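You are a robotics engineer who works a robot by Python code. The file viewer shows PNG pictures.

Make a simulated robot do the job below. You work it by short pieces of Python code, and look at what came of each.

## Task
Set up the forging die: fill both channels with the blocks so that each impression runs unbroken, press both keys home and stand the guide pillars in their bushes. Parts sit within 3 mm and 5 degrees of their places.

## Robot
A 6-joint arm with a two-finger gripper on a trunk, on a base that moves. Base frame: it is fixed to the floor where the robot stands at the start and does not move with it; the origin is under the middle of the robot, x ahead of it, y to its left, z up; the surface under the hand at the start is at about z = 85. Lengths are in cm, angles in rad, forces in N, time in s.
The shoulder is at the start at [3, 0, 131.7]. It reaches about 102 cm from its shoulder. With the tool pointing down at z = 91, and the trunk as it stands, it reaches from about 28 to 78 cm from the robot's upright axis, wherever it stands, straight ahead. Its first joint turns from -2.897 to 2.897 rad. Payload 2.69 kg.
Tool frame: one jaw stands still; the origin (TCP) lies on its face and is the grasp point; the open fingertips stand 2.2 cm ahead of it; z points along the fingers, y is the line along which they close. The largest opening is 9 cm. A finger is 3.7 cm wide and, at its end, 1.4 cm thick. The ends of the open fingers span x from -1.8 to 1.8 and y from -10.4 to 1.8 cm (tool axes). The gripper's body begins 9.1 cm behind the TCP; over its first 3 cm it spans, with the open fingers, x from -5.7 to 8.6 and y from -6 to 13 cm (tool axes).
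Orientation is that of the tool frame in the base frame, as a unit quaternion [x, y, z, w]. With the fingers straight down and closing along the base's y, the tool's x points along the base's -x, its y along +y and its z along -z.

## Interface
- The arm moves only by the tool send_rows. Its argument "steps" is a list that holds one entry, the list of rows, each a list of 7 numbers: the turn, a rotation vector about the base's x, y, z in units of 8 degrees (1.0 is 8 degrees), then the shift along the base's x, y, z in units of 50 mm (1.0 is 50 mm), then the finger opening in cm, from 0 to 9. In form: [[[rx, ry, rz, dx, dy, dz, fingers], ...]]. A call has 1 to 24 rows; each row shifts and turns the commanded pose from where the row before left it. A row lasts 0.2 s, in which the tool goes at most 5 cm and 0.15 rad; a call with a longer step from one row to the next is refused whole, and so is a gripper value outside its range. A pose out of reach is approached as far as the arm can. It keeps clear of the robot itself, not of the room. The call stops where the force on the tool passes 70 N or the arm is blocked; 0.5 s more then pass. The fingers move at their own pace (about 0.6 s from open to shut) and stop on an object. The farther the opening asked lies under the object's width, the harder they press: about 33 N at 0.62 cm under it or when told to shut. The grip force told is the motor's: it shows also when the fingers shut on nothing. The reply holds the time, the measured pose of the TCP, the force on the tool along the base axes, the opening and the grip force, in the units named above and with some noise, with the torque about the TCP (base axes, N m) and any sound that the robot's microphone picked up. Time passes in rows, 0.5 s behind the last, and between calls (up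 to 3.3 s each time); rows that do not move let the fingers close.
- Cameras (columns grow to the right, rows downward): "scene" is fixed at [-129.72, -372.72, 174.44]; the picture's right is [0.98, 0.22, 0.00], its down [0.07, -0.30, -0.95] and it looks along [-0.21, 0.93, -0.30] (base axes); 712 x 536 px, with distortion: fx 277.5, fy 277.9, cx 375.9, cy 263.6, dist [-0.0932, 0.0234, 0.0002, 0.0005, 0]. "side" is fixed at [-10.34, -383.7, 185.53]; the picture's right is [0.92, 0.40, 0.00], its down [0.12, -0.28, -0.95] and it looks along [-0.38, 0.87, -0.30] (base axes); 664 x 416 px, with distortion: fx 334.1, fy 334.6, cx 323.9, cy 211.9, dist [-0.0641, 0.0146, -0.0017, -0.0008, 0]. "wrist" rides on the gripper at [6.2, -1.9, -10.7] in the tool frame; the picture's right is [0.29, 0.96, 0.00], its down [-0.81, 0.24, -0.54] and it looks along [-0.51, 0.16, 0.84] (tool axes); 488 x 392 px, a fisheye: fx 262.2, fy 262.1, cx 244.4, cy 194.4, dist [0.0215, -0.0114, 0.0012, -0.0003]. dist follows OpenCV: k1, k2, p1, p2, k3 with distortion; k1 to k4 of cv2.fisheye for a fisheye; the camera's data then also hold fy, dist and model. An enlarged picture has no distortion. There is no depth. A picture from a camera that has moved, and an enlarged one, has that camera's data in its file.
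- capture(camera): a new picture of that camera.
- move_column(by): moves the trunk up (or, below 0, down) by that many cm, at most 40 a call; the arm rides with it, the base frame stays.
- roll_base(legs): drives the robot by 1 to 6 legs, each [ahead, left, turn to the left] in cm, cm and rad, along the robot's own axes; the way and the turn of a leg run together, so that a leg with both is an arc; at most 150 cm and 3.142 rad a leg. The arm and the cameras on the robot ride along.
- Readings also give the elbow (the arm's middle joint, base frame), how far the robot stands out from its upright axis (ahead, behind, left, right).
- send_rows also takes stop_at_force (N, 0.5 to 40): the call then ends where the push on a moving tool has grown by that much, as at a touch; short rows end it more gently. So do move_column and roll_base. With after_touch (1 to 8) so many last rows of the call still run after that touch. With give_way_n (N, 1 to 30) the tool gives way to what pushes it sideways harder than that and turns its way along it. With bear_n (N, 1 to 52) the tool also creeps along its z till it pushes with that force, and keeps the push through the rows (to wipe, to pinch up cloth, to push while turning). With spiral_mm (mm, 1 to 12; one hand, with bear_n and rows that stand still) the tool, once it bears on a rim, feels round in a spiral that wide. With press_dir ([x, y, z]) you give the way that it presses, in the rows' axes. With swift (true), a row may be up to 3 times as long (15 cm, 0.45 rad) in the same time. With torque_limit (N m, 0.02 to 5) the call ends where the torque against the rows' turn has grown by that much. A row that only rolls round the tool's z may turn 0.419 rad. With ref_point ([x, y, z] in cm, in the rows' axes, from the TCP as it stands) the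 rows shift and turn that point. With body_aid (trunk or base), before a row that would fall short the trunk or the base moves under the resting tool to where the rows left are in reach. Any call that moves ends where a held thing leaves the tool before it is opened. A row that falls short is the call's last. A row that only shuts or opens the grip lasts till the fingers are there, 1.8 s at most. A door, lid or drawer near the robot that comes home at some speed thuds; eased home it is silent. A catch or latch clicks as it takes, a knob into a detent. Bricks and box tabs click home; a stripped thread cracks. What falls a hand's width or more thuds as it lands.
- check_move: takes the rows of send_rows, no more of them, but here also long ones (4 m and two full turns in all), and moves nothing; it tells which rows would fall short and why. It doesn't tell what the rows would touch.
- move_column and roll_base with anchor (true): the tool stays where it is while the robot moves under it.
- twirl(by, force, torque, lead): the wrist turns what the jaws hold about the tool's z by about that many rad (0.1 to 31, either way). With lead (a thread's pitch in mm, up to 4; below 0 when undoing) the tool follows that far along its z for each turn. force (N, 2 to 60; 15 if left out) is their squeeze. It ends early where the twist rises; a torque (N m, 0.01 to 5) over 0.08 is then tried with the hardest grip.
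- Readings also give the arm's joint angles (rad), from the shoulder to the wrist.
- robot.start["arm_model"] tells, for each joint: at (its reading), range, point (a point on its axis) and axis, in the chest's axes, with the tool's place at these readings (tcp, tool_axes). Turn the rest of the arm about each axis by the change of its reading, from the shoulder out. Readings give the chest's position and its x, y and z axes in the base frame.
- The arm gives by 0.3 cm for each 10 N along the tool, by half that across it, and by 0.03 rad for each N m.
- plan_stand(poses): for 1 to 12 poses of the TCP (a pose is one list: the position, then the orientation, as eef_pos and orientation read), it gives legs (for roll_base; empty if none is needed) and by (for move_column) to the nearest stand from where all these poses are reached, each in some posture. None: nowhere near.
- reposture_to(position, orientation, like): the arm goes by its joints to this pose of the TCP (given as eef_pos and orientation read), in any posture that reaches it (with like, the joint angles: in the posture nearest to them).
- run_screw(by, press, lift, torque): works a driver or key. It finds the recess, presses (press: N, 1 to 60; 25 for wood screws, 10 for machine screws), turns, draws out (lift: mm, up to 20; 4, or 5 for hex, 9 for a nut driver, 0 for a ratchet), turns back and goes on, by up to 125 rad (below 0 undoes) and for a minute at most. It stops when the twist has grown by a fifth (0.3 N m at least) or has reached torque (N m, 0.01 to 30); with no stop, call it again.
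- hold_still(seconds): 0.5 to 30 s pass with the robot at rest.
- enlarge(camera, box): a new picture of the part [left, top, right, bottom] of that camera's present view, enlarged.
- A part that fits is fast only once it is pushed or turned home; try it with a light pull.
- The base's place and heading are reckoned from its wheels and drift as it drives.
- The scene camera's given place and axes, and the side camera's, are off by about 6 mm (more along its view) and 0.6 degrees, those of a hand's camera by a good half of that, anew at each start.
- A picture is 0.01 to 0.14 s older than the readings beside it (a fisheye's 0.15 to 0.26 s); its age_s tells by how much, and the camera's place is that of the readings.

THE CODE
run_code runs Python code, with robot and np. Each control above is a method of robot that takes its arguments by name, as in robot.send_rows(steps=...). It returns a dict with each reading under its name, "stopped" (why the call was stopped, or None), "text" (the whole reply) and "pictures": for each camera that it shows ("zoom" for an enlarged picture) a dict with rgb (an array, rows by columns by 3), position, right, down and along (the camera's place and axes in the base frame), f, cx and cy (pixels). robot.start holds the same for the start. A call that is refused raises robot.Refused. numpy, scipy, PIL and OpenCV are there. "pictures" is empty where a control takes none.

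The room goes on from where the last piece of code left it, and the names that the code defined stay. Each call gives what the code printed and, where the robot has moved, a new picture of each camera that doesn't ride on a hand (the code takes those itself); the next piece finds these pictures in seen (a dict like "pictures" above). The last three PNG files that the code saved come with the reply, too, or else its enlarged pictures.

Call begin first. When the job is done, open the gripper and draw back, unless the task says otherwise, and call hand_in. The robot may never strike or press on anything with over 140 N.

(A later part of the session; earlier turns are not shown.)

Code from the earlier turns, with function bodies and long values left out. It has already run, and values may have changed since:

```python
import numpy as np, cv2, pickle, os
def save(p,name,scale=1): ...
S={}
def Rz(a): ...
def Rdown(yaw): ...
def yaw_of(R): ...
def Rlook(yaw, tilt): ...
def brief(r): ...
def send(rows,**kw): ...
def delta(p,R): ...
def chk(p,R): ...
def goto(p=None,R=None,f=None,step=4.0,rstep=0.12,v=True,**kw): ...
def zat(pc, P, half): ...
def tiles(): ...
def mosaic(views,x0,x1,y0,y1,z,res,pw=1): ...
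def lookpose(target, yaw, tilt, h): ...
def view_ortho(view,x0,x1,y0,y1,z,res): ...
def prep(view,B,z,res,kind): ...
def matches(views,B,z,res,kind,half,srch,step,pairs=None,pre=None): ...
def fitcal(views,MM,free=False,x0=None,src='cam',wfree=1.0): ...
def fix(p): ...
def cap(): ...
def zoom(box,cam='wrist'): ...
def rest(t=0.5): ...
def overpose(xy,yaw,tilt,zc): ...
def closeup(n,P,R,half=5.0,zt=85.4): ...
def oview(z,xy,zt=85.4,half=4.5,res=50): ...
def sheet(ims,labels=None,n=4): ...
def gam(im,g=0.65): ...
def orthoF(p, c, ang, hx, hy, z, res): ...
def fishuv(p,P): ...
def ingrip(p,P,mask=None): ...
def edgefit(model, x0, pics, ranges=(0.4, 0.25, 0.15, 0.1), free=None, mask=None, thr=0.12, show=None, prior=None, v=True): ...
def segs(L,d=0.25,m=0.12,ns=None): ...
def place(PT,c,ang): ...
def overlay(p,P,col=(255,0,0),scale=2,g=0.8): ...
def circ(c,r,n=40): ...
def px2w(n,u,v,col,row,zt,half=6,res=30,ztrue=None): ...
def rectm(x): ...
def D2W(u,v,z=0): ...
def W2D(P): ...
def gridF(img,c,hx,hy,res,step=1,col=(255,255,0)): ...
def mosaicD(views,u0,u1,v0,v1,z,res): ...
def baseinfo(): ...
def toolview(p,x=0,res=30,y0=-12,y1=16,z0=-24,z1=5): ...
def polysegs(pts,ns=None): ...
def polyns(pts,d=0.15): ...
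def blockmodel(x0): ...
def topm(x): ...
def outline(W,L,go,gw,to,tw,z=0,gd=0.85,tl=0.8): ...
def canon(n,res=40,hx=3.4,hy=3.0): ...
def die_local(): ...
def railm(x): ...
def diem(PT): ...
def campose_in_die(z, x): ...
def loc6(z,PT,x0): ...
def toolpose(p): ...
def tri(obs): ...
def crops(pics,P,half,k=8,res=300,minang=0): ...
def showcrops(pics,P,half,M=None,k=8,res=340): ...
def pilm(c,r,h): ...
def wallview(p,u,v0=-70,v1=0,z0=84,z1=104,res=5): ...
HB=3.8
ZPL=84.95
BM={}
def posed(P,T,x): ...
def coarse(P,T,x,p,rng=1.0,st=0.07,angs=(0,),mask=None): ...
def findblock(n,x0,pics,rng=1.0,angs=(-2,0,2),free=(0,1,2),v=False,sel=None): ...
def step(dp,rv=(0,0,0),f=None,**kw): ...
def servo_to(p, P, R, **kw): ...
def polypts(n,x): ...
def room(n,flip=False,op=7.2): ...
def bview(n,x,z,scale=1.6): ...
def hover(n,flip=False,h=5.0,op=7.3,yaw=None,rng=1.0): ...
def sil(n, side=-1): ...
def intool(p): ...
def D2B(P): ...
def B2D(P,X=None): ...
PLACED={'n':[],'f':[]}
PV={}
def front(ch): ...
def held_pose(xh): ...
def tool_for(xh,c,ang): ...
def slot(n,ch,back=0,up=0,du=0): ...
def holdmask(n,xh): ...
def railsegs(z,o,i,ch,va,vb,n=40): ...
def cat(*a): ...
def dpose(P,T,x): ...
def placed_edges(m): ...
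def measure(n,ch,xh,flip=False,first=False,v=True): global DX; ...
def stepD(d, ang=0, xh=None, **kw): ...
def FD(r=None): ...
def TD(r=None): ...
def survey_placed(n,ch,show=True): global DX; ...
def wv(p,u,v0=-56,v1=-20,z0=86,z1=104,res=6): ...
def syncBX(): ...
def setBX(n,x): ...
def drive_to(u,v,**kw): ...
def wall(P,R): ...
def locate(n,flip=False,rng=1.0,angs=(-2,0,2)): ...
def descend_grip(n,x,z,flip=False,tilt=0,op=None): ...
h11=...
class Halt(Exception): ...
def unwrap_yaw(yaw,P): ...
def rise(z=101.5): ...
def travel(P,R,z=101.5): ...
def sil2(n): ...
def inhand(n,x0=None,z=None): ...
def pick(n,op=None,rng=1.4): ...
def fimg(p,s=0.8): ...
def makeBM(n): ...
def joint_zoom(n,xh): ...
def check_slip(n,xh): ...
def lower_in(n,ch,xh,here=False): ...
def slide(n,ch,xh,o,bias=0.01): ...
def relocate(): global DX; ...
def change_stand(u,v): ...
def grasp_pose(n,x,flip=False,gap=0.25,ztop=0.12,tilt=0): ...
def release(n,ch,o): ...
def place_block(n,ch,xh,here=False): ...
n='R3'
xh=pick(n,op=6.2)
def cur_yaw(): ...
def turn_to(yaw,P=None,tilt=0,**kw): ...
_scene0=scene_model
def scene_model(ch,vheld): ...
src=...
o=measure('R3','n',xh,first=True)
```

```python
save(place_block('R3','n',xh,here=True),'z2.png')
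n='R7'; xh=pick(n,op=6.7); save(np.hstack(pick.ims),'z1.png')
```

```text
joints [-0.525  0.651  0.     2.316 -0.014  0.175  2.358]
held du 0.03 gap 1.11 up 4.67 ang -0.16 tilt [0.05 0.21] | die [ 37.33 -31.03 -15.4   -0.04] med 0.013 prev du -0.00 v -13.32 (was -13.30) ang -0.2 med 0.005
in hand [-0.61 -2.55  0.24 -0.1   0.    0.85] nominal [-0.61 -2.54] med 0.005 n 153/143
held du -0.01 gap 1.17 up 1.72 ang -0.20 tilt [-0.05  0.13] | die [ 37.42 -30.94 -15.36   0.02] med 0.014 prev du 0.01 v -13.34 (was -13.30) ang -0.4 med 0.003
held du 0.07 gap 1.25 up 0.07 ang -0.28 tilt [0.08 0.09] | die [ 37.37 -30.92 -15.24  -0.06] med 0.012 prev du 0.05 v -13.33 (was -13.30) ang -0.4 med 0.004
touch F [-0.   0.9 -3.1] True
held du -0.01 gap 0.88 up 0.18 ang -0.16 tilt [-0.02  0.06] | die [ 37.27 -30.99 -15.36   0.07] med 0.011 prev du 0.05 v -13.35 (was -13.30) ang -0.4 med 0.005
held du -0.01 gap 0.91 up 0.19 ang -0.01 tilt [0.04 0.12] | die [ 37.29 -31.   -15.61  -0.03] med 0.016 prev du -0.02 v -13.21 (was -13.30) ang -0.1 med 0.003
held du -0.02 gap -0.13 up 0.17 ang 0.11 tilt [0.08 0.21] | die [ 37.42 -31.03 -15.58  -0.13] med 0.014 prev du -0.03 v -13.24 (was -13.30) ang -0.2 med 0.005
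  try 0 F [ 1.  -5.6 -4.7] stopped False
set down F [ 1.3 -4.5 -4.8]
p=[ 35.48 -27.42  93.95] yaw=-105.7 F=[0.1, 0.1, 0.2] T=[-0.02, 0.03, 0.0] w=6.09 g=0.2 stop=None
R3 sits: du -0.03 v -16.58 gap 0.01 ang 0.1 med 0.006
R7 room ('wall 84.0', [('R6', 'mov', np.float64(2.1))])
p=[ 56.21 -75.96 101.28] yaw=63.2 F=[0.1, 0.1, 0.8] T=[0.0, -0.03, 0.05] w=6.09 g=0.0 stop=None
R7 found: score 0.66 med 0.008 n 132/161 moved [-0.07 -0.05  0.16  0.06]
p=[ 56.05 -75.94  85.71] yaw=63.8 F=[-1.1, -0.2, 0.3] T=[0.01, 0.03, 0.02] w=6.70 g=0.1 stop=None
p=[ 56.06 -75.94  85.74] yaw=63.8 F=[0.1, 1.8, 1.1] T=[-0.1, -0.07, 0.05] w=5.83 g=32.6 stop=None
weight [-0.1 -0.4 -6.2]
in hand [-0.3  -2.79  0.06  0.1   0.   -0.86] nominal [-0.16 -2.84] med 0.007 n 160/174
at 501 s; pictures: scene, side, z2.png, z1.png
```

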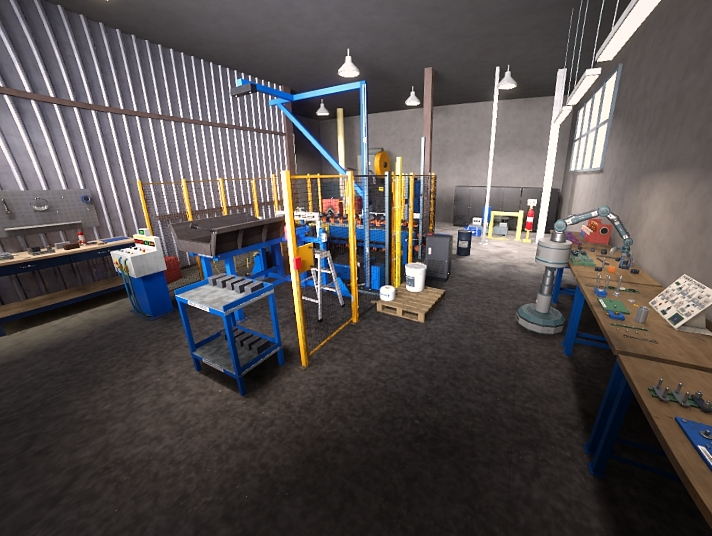

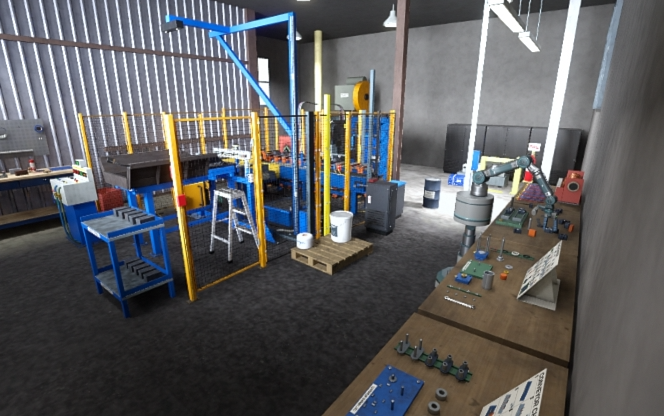

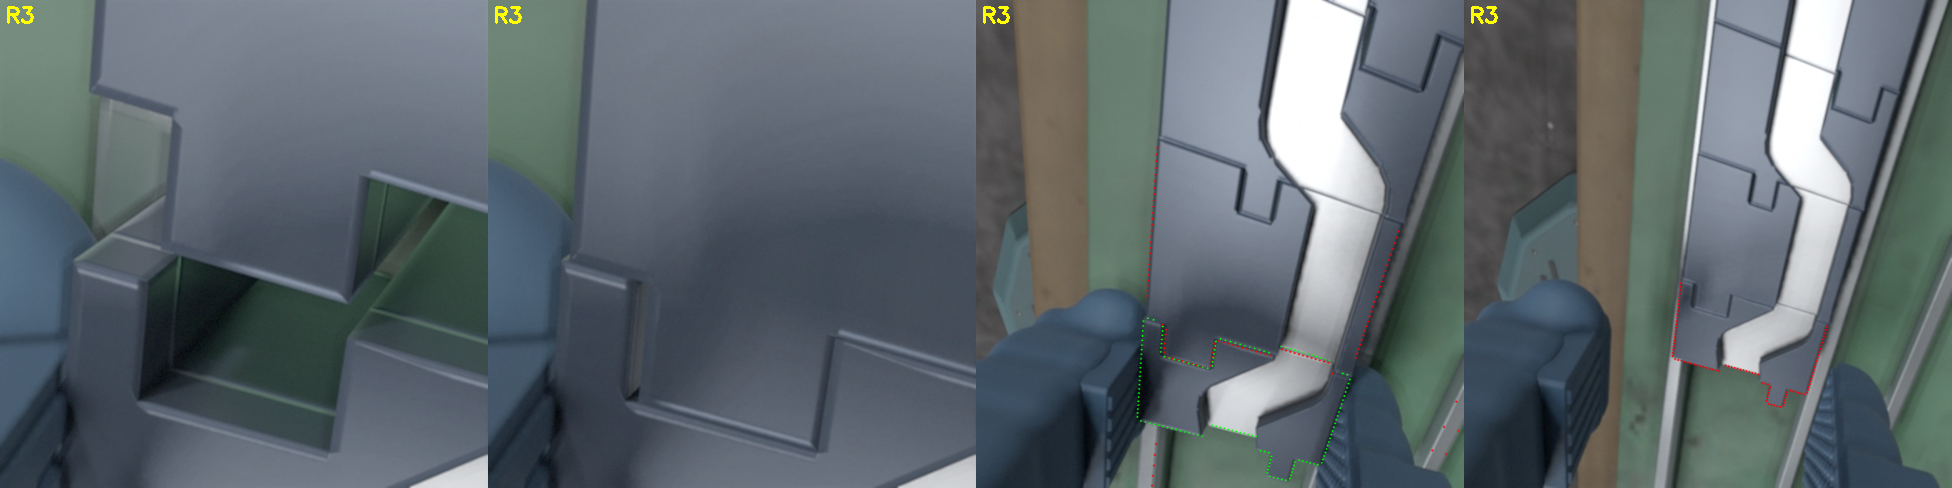

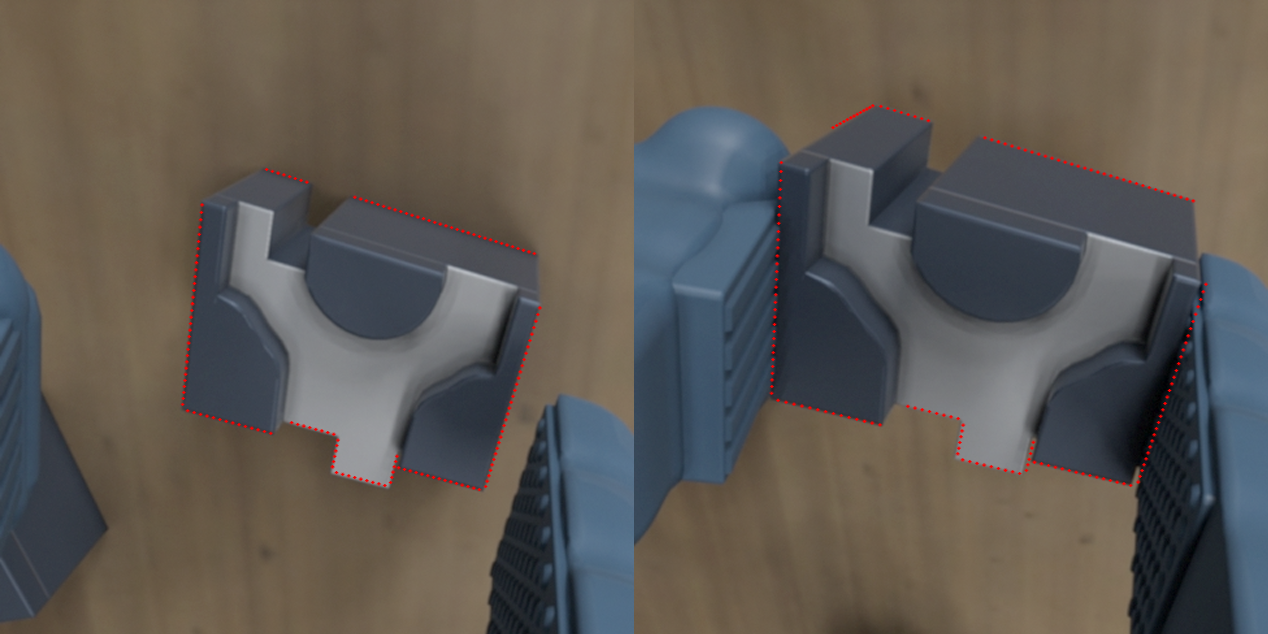

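```python
s2=h11[h11.index('def inhand'):h11.index('def pick')].replace("    pr=lambda","    x0=np.array(x0,float); x0[1]=xn[1]\n    pr=lambda").replace("free=[0,1,2,3,5]","free=[0,2,3,5]").replace("np.full(4,x[5]*0.01)","np.full(8,(x[5]-0.4)*0.02)").replace("-(2.05-","-(2.12-")
exec(s2)
xh,im,_=inhand('R7',x0=xh)
save(place_block('R7','f',xh),'z2.png')
n='R5'; xh=pick(n,op=6.7); save(np.hstack(pick.ims),'z1.png')
```

```text
in hand [-0.19 -2.84  0.04 -0.    0.    0.45] nominal [-0.24 -2.84] med 0.004 n 167/174
p=[ 47.32 -24.82 101.52] yaw=-105.4 F=[-0.1, -0.3, -7.4] T=[-0.05, -0.17, -0.01] w=5.83 g=33.2 stop=None
joints [-0.468  0.782  0.     1.93   0.009  0.422  2.272]
held du 0.26 gap 1.35 up 4.58 ang -0.03 tilt [ 0.08 -0.28] | die [ 37.34 -31.07 -15.53   0.08] med 0.016 prev du -0.04 v -6.57 (was -6.56) ang -0.0 med 0.006
in hand [-0.17 -2.84  0.16 -0.    0.    0.69] nominal [-0.24 -2.84] med 0.006 n 179/174
held du 0.03 gap 1.28 up 4.64 ang -0.04 tilt [-0.05 -0.24] | die [ 37.38 -30.95 -15.39  -0.05] med 0.014 prev du -0.02 v -6.57 (was -6.56) ang 0.0 med 0.004
held du -0.05 gap 1.23 up 1.61 ang -0.06 tilt [ 0.03 -0.28] | die [ 37.37 -30.98 -15.37  -0.02] med 0.012 prev du -0.02 v -6.57 (was -6.56) ang -0.1 med 0.005
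held du -0.05 gap 1.24 up 1.63 ang -0.07 tilt [ 0.02 -0.29] | die [ 37.39 -30.97 -15.36  -0.02] med 0.012 prev du -0.02 v -6.57 (was -6.56) ang -0.1 med 0.004
held du 0.08 gap 1.21 up 1.59 ang -0.04 tilt [ 0.14 -0.35] | die [ 37.41 -30.93 -15.42  -0.06] med 0.011 prev du -0.03 v -6.58 (was -6.56) ang -0.1 med 0.005
held du 0.02 gap 1.22 up 0.03 ang -0.05 tilt [ 0.15 -0.14] | die [ 37.32 -30.95 -15.4    0.01] med 0.011 prev du -0.05 v -6.54 (was -6.56) ang -0.2 med 0.005
touch F [-0.   0.4 -5. ] True
held du -0.01 gap 1.02 up 0.09 ang -0.04 tilt [ 0.04 -0.25] | die [ 37.31 -30.96 -15.48   0.  ] med 0.009 prev du -0.05 v -6.54 (was -6.56) ang -0.1 med 0.003
held du -0.01 gap 1.02 up 0.09 ang -0.03 tilt [ 0.04 -0.25] | die [ 37.31 -30.96 -15.48   0.01] med 0.010 prev du -0.05 v -6.54 (was -6.56) ang -0.2 med 0.004
held du -0.06 gap 0.99 up 0.06 ang -0.09 tilt [-0.06 -0.27] | die [ 37.31 -30.97 -15.49   0.  ] med 0.009 prev du -0.05 v -6.54 (was -6.56) ang -0.2 med 0.004
held du -0.05 gap -0.08 up 0.05 ang -0.06 tilt [-0.01 -0.05] | die [ 37.38 -31.02 -15.49  -0.04] med 0.010 prev du -0.05 v -6.56 (was -6.56) ang -0.1 med 0.003
  try 0 F [ 2.7 -4.1 -4.8] stopped False
set down F [ 2.1 -3.1 -4.9]
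p=[ 47.87 -23.56  93.82] yaw=-105.5 F=[-0.1, -0.6, 0.7] T=[0.01, 0.02, 0.0] w=6.73 g=0.0 stop=None
R7 sits: du -0.06 v -10.05 gap -0.03 ang 0.2 med 0.008
R5 room ('wall 95.2', [])
p=[ 68.89 -62.72 101.36] yaw=-148.1 F=[0.2, 0.6, 0.1] T=[0.0, 0.01, -0.01] w=6.73 g=0.0 stop=None
R5 found: score 0.66 med 0.011 n 120/141 moved [-0.24  0.04 -0.07  0.06]
p=[ 68.56 -62.6   85.94] yaw=-148.1 F=[-0.4, 0.0, -0.9] T=[-0.02, 0.01, 0.0] w=6.73 g=0.0 stop=None
p=[ 68.61 -62.59  85.95] yaw=-148.2 F=[-0.4, 0.4, 0.5] T=[-0.01, -0.02, 0.02] w=5.80 g=33.4 stop=None
weight [ 0.1 -0.2 -5. ]
in hand [-0.61 -2.84  0.12 -0.12  0.    0.52] nominal [-0.64 -2.84] med 0.006 n 164/154
at 553 s; pictures: scene, side, z2.png, z1.png
```

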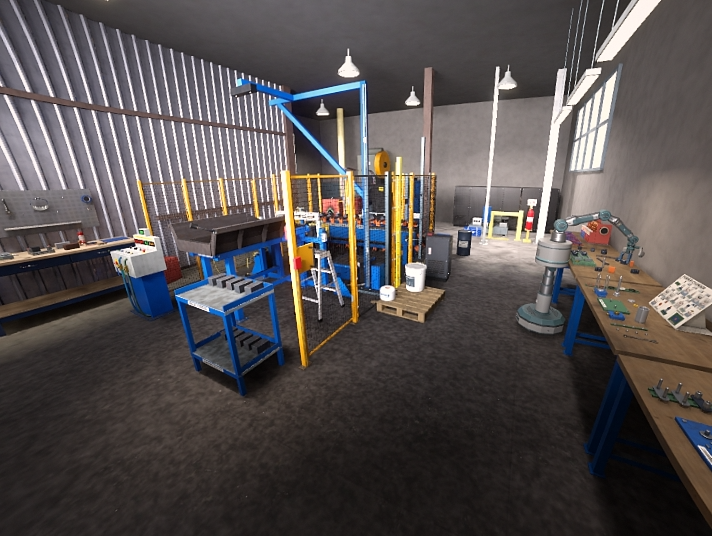

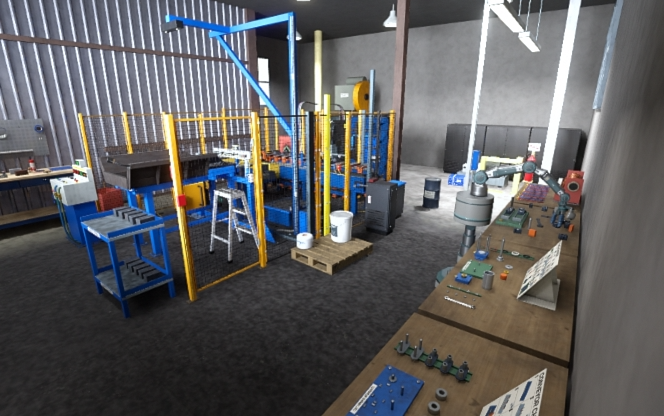

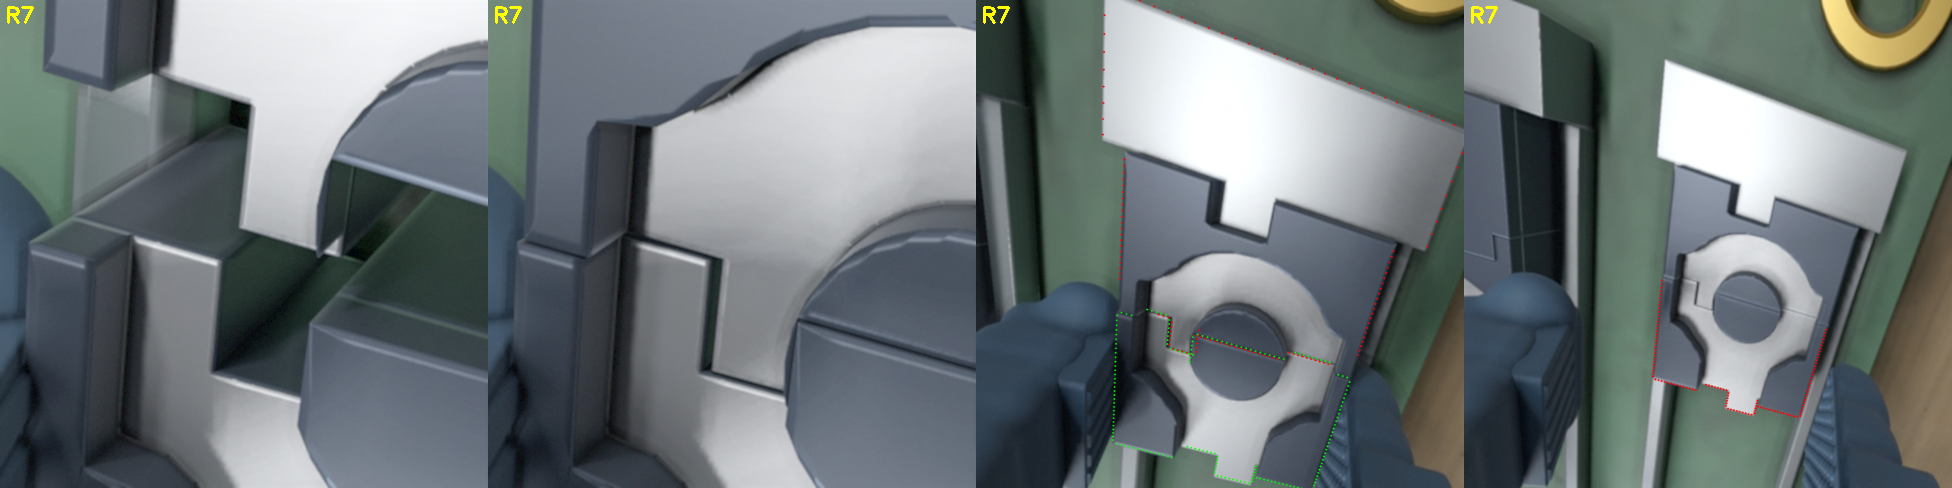

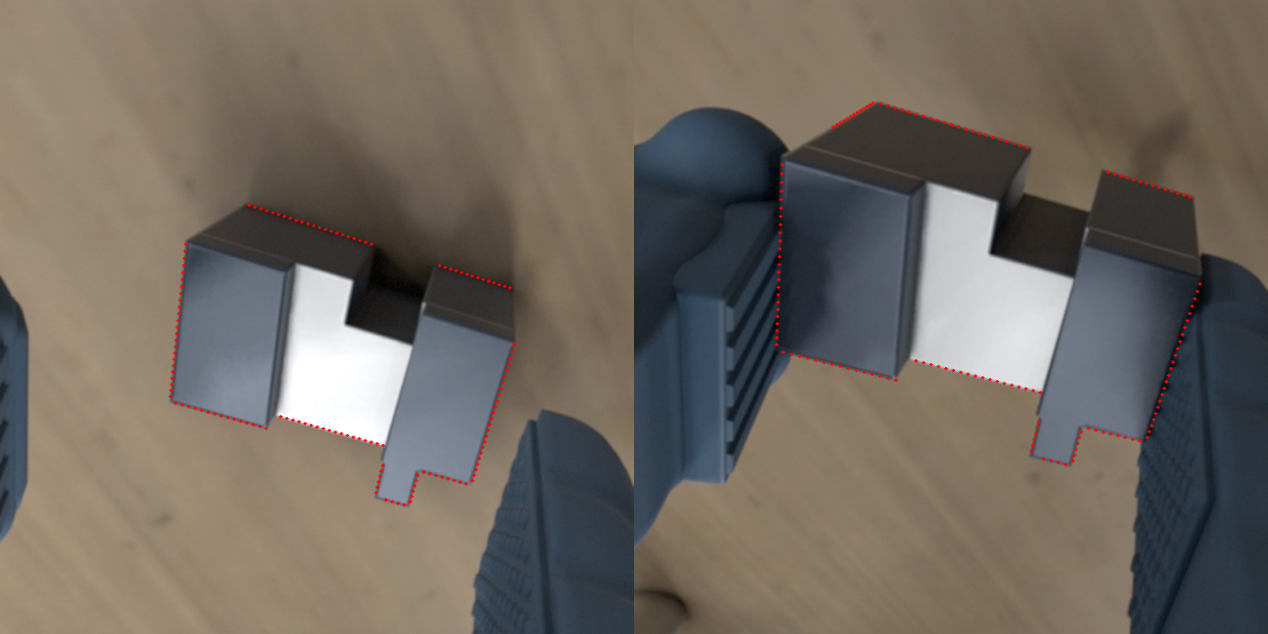

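```python
save(place_block('R5','f',xh),'z2.png')
change_stand(9.5,7)
n='L5'; xh=pick(n); save(np.hstack(pick.ims),'z1.png')
```

```text
p=[ 46.21 -28.59 101.62] yaw=-105.5 F=[-0.1, -0.4, -3.6] T=[-0.06, -0.16, -0.03] w=5.80 g=33.1 stop=None
joints [-0.412  0.749  0.     2.009 -0.003  0.377  2.229]
held du 0.20 gap 1.33 up 4.66 ang 0.18 tilt [-0.08 -0.03] | die [ 37.33 -30.95 -15.53  -0.03] med 0.018 prev du -0.08 v -10.11 (was -10.05) ang 0.2 med 0.006
in hand [-0.59 -2.84  0.13 -0.12  0.    0.71] nominal [-0.64 -2.84] med 0.009 n 171/154
held du 0.02 gap 1.29 up 4.68 ang 0.18 tilt [-0.11 -0.02] | die [ 37.28 -30.95 -15.56   0.06] med 0.015 prev du -0.08 v -10.10 (was -10.05) ang 0.2 med 0.005
held du -0.02 gap 1.24 up 1.63 ang 0.09 tilt [-0.16  0.07] | die [ 37.36 -31.07 -15.49   0.03] med 0.013 prev du -0.05 v -10.08 (was -10.05) ang -0.0 med 0.005
held du -0.09 gap 1.28 up 0.09 ang 0.19 tilt [-0.28 -0.1 ] | die [ 37.29 -30.96 -15.64  -0.06] med 0.012 prev du -0.09 v -10.05 (was -10.05) ang -0.1 med 0.007
touch F [ 0.6 -0.4 -5. ] True
held du 0.01 gap 0.93 up 0.06 ang 0.06 tilt [-0.04  0.07] | die [ 37.39 -31.   -15.36  -0.03] med 0.014 prev du -0.05 v -10.08 (was -10.05) ang -0.2 med 0.005
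held du -0.02 gap 0.92 up 0.14 ang -0.05 tilt [-0.26 -0.09] | die [ 37.39 -31.12 -15.37  -0.13] med 0.014 prev du -0.02 v -10.07 (was -10.05) ang -0.3 med 0.005
held du -0.04 gap -0.05 up 0.10 ang -0.02 tilt [-0.19 -0.02] | die [ 37.45 -30.97 -15.41  -0.12] med 0.010 prev du -0.04 v -10.13 (was -10.05) ang -0.1 med 0.004
  try 0 F [ 2.4 -5.1 -4.9] stopped False
set down F [ 2.7 -4.  -5.3]
p=[ 46.7  -27.34  94.11] yaw=-105.9 F=[-0.8, 0.4, -0.9] T=[-0.01, -0.02, 0.01] w=6.72 g=0.2 stop=None
R5 sits: du -0.06 v -13.46 gap 0.04 ang 0.3 med 0.005
p=[ 42.61 -67.07 104.09] yaw=-105.5 F=[0.7, -0.5, -0.6] T=[-0.02, 0.02, -0.04] w=6.72 g=0.1 stop=None
base [8.9 6.1] p=[ 54.94 -17.07 104.05] yaw=-105.7 F=[-0.4, 0.8, 0.0] T=[-0.03, 0.04, 0.01] w=6.72 g=0.1 stop=None
p=[ 45.51 -24.77 104.11] yaw=-105.7 F=[0.4, -0.3, -0.3] T=[0.01, 0.0, 0.03] w=6.72 g=0.1 stop=None
die moved by [-0.32 -0.29 -0.43] med 0.017 n 305
L5 room ('wall 74.8', [])
p=[ 74.25  13.86 101.52] yaw=-28.7 F=[0.3, 0.4, 0.9] T=[0.01, 0.0, 0.04] w=6.72 g=0.1 stop=None
L5 found: score 0.68 med 0.003 n 132/148 moved [ 0.17  0.09 -0.07  0.06]
p=[74.52 13.79 85.75] yaw=-29.2 F=[0.0, 0.4, -0.4] T=[0.0, -0.01, -0.01] w=6.31 g=0.1 stop=None
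p=[74.54 13.86 85.76] yaw=-29.2 F=[-0.6, -0.9, 0.3] T=[0.01, 0.07, -0.02] w=5.16 g=33.0 stop=None
weight [ 0.2  0.  -5.7]
in hand [-0.16 -2.54  0.2   0.06  0.    0.35] nominal [-0.24 -2.54] med 0.005 n 166/161
at 606 s; pictures: scene, side, z2.png, z1.png
```

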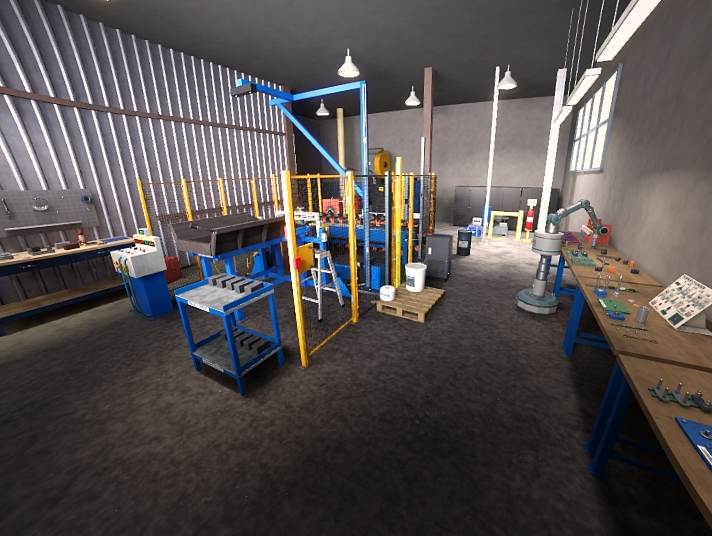

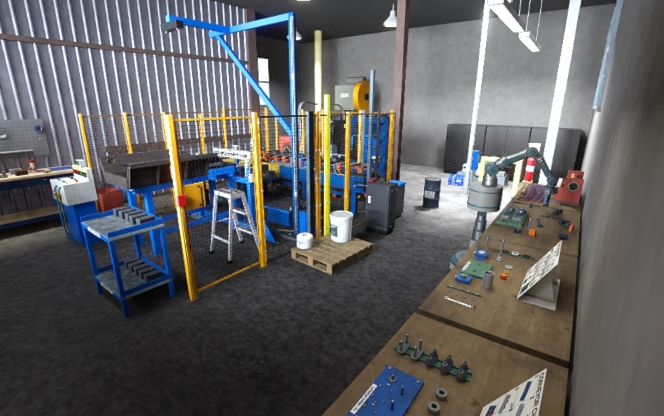

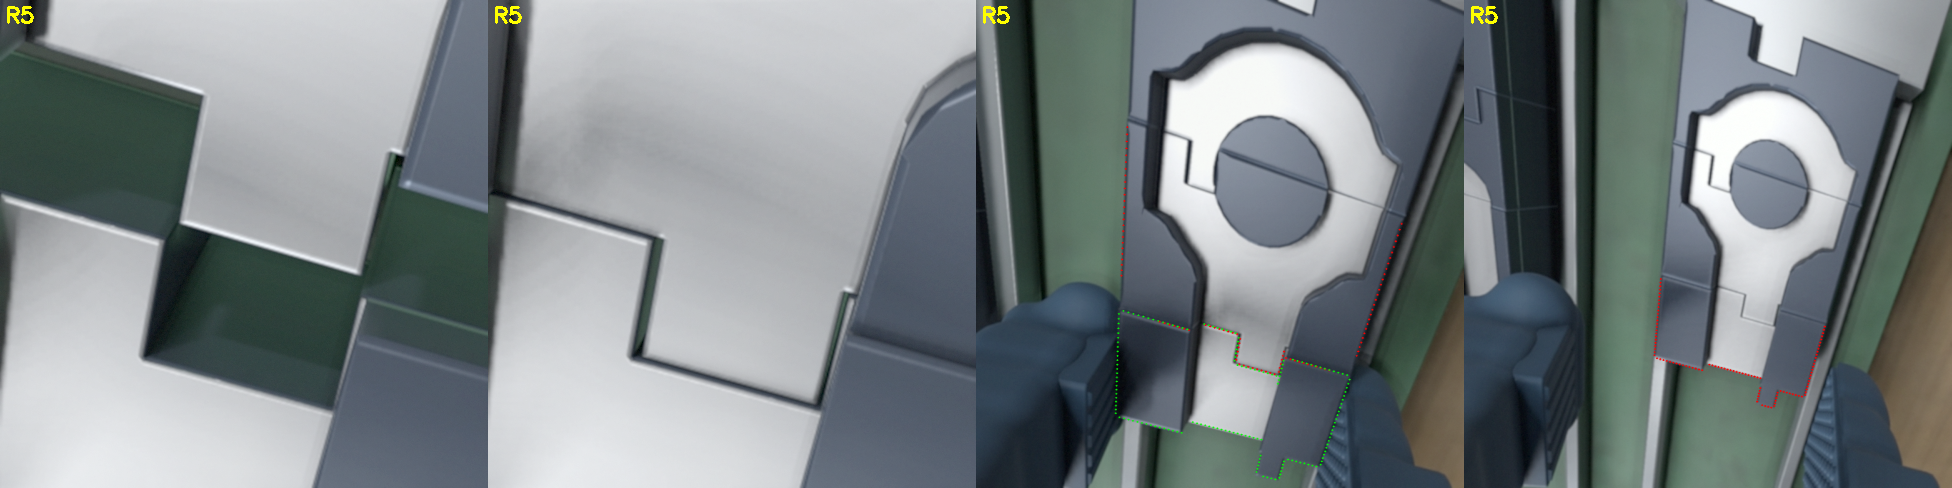

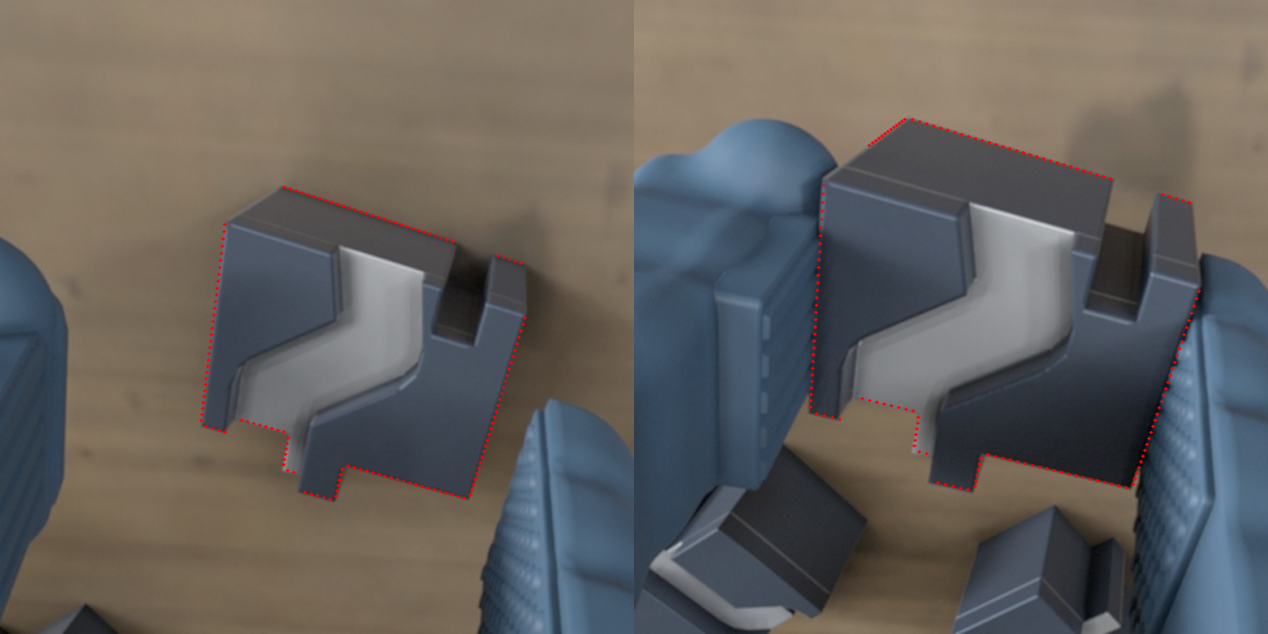

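```python
save(place_block('L5','n',xh),'z2.png')
n='R1'; xh=pick(n); save(np.hstack(pick.ims),'z1.png')
```

```text
p=[ 34.11 -32.01 101.44] yaw=-106.1 F=[0.4, 0.9, -5.8] T=[-0.07, -0.12, 0.01] w=5.16 g=33.1 stop=None
joints [1.019 0.67  0.    2.257 0.    0.211 0.803]
held du -0.12 gap 1.04 up 4.71 ang -0.06 tilt [-0.05  0.1 ] | die [ 37.   -31.44 -15.84   0.06] med 0.013 prev du -0.05 v -16.57 (was -16.58) ang 0.5 med 0.007
in hand [-0.15 -2.54  0.27  0.09  0.    0.66] nominal [-0.24 -2.54] med 0.006 n 162/161
held du -0.05 gap 1.23 up 4.71 ang -0.05 tilt [-0.09  0.09] | die [ 37.09 -31.47 -15.9    0.01] med 0.011 prev du -0.06 v -16.58 (was -16.58) ang 0.4 med 0.007
held du 0.03 gap 1.22 up 1.71 ang -0.05 tilt [-0.06 -0.01] | die [ 37.1  -31.42 -15.92   0.09] med 0.009 prev du -0.06 v -16.58 (was -16.58) ang 0.2 med 0.004
held du 0.07 gap 1.16 up 0.06 ang -0.08 tilt [-0.02 -0.02] | die [ 37.08 -31.36 -15.88  -0.12] med 0.010 prev du -0.05 v -16.57 (was -16.58) ang -0.2 med 0.004
touch F [ 0.3  0.1 -6. ] True
held du 0.05 gap 1.00 up 0.13 ang -0.20 tilt [0.02 0.09] | die [ 36.99 -31.56 -15.76  -0.02] med 0.010 prev du -0.01 v -16.55 (was -16.58) ang -0.2 med 0.006
held du 0.06 gap 1.00 up 0.14 ang -0.21 tilt [0.02 0.09] | die [ 36.98 -31.56 -15.75  -0.03] med 0.009 prev du -0.01 v -16.54 (was -16.58) ang -0.2 med 0.005
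held du 0.02 gap 0.93 up 0.27 ang -0.14 tilt [ 0.01 -0.02] | die [ 37.04 -31.53 -15.79  -0.04] med 0.011 prev du 0.00 v -16.36 (was -16.58) ang -0.1 med 0.005
held du -0.01 gap -0.09 up 0.20 ang -0.10 tilt [-0.08  0.15] | die [ 37.06 -31.4  -15.76   0.08] med 0.014 prev du -0.01 v -16.60 (was -16.58) ang -0.3 med 0.004
  try 0 F [ 2.7 -5.5 -3.7] stopped False
set down F [ 0.9 -5.3 -6.2]
p=[ 34.5  -30.77  94.03] yaw=-106.1 F=[0.0, -0.4, 0.1] T=[-0.02, 0.02, 0.03] w=6.08 g=0.0 stop=None
L5 sits: du -0.02 v -19.89 gap -0.01 ang 0.3 med 0.011
R1 room ('wall 92.6', [])
p=[ 77.27 -32.66 101.69] yaw=136.3 F=[0.4, -0.7, 0.1] T=[-0.01, 0.01, 0.01] w=6.08 g=0.1 stop=None
R1 found: score 0.64 med 0.009 n 115/136 moved [-0.25 -0.32 -0.4   0.19]
p=[ 76.83 -32.91  85.72] yaw=135.7 F=[0.0, 0.6, 0.3] T=[0.02, 0.0, -0.01] w=6.26 g=0.1 stop=None
p=[ 76.83 -33.05  85.6 ] yaw=135.2 F=[0.3, 0.4, 0.7] T=[0.05, -0.09, 0.02] w=5.17 g=33.1 stop=None
weight [ 0.2 -0.  -4.5]
in hand [-0.55 -2.54  0.19  0.13  0.    0.65] nominal [-0.53 -2.54] med 0.004 n 162/149
at 657 s; pictures: scene, side, z2.png, z1.png
```

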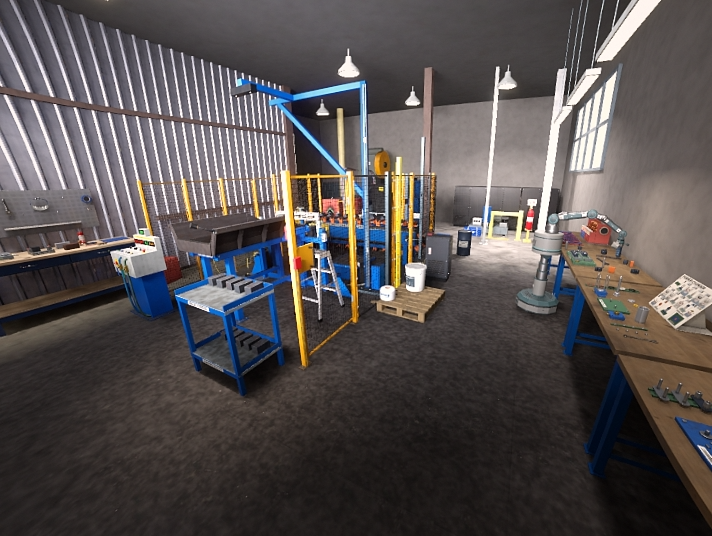

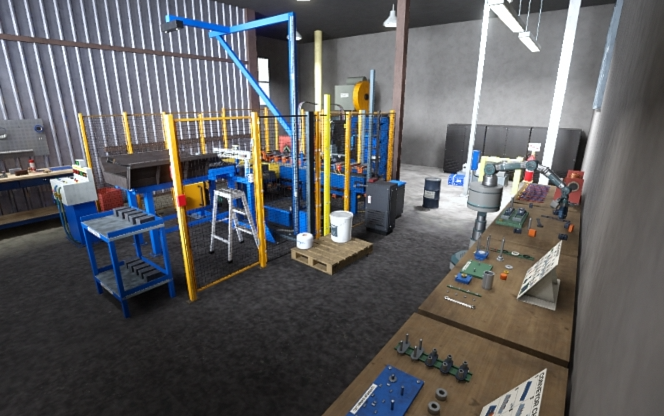

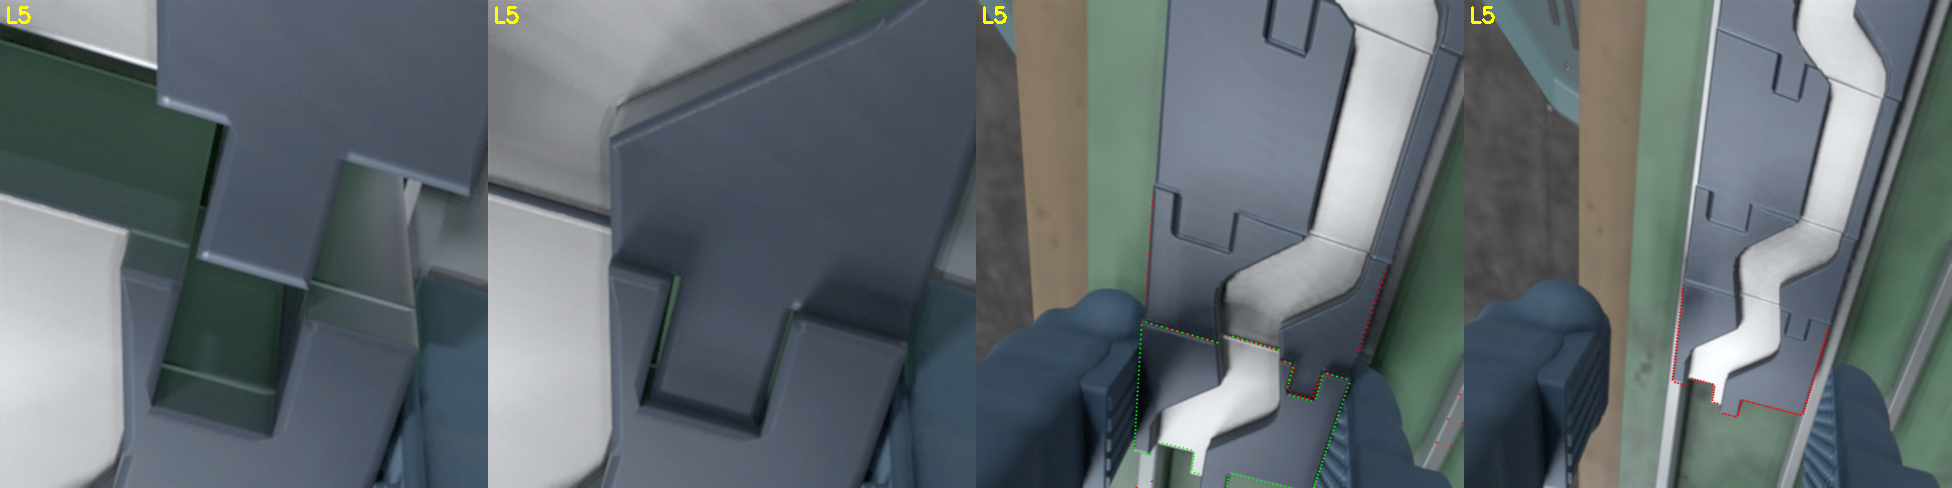

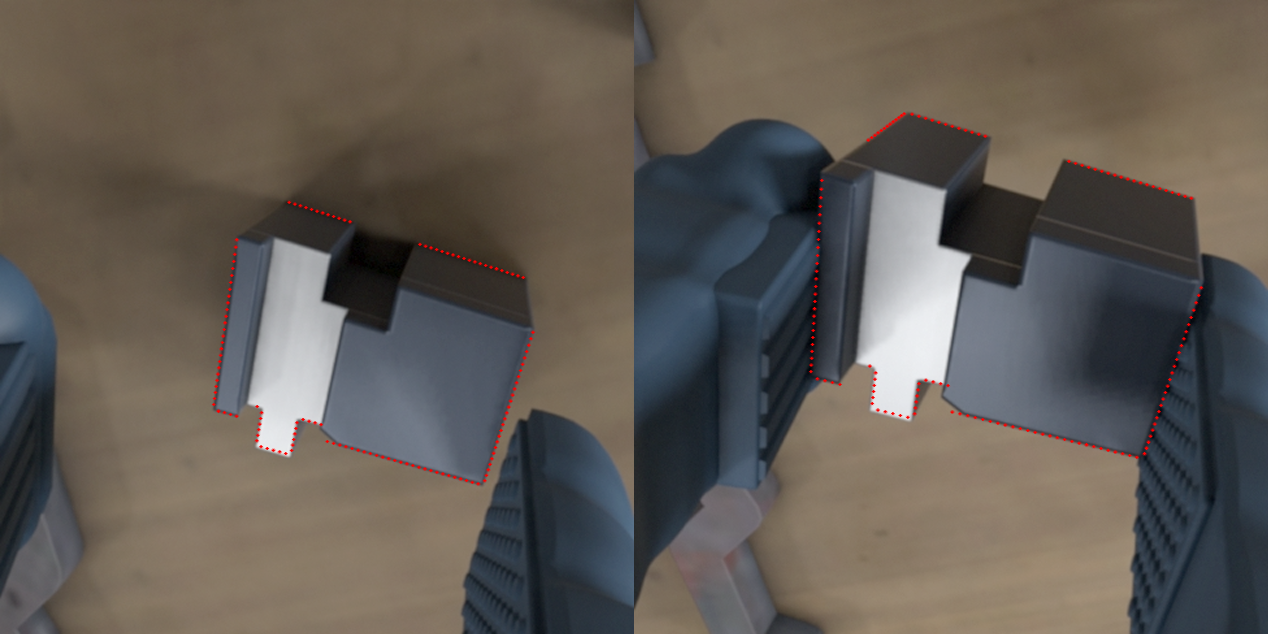

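```python
save(place_block('R1','n',xh),'z2.png')
n='L6'; xh=pick(n); save(np.hstack(pick.ims),'z1.png')
```

```text
p=[ 32.85 -35.37 101.45] yaw=-106.0 F=[-0.4, -0.2, -4.5] T=[-0.04, -0.12, 0.04] w=5.17 g=32.5 stop=None
joints [1.087 0.7   0.    2.164 0.017 0.278 0.714]
held du 0.03 gap 1.21 up 4.73 ang 0.23 tilt [-0.01 -0.3 ] | die [ 37.07 -31.38 -15.89   0.03] med 0.008 prev du -0.02 v -19.90 (was -19.89) ang 0.2 med 0.006
in hand [-0.57 -2.54  0.09  0.18  0.    0.54] nominal [-0.53 -2.54] med 0.004 n 154/149
held du -0.07 gap 1.30 up 1.73 ang -0.18 tilt [-0.25 -0.33] | die [ 36.99 -31.39 -15.85  -0.05] med 0.006 prev du -0.03 v -19.89 (was -19.89) ang 0.1 med 0.004
held du 0.01 gap 1.29 up 1.75 ang -0.17 tilt [-0.26 -0.26] | die [ 36.9  -31.33 -15.85   0.05] med 0.008 prev du -0.03 v -19.89 (was -19.89) ang 0.1 med 0.004
held du 0.01 gap 1.34 up 0.05 ang -0.26 tilt [-0.27 -0.28] | die [ 36.96 -31.5  -15.7    0.03] med 0.005 prev du 0.00 v -19.89 (was -19.89) ang -0.2 med 0.003
touch F [-0.   0.2 -4.8] True
held du 0.04 gap 0.91 up 0.10 ang -0.27 tilt [-0.23 -0.31] | die [ 36.95 -31.5  -15.76  -0.02] med 0.007 prev du -0.01 v -19.90 (was -19.89) ang -0.1 med 0.006
held du -0.01 gap 0.89 up 0.16 ang -0.27 tilt [-0.23 -0.26] | die [ 36.93 -31.41 -15.75   0.01] med 0.005 prev du 0.02 v -19.88 (was -19.89) ang -0.2 med 0.005
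held du -0.01 gap 0.89 up 0.16 ang -0.29 tilt [-0.23 -0.26] | die [ 36.93 -31.41 -15.73   0.01] med 0.006 prev du 0.02 v -19.88 (was -19.89) ang -0.2 med 0.004
held du 0.02 gap -0.06 up 0.14 ang 0.01 tilt [-0.36 -0.13] | die [ 37.   -31.45 -15.8   -0.1 ] med 0.006 prev du 0.00 v -19.92 (was -19.89) ang 0.0 med 0.005
  try 0 F [-1.5 -8.1 -6.3] stopped False
set down F [-1.4 -5.9 -4. ]
p=[ 33.55 -34.33  93.82] yaw=-105.8 F=[-0.1, 0.2, 0.5] T=[-0.02, 0.02, -0.07] w=6.10 g=0.0 stop=None
R1 sits: du -0.01 v -23.34 gap -0.02 ang 0.4 med 0.005
L6 room ('wall 90.4', [])
p=[ 81.96  -3.12 101.5 ] yaw=-159.8 F=[-0.6, 0.2, 0.4] T=[0.02, -0.01, 0.0] w=6.10 g=0.0 stop=None
L6 found: score 0.66 med 0.009 n 115/145 moved [-0.17  0.06 -0.04  0.02]
p=[81.94 -3.3  85.96] yaw=-159.4 F=[-0.5, -0.3, -0.1] T=[-0.03, 0.02, -0.02] w=6.30 g=0.1 stop=None
p=[81.93 -3.25 85.96] yaw=-159.3 F=[-1.1, -0.1, 0.5] T=[-0.03, -0.04, 0.0] w=5.15 g=32.7 stop=None
weight [-0.  -0.2 -5.7]
in hand [-0.29 -2.54  0.12 -0.07  0.    0.49] nominal [-0.34 -2.54] med 0.003 n 165/158
at 708 s; pictures: scene, side, z2.png, z1.png
```

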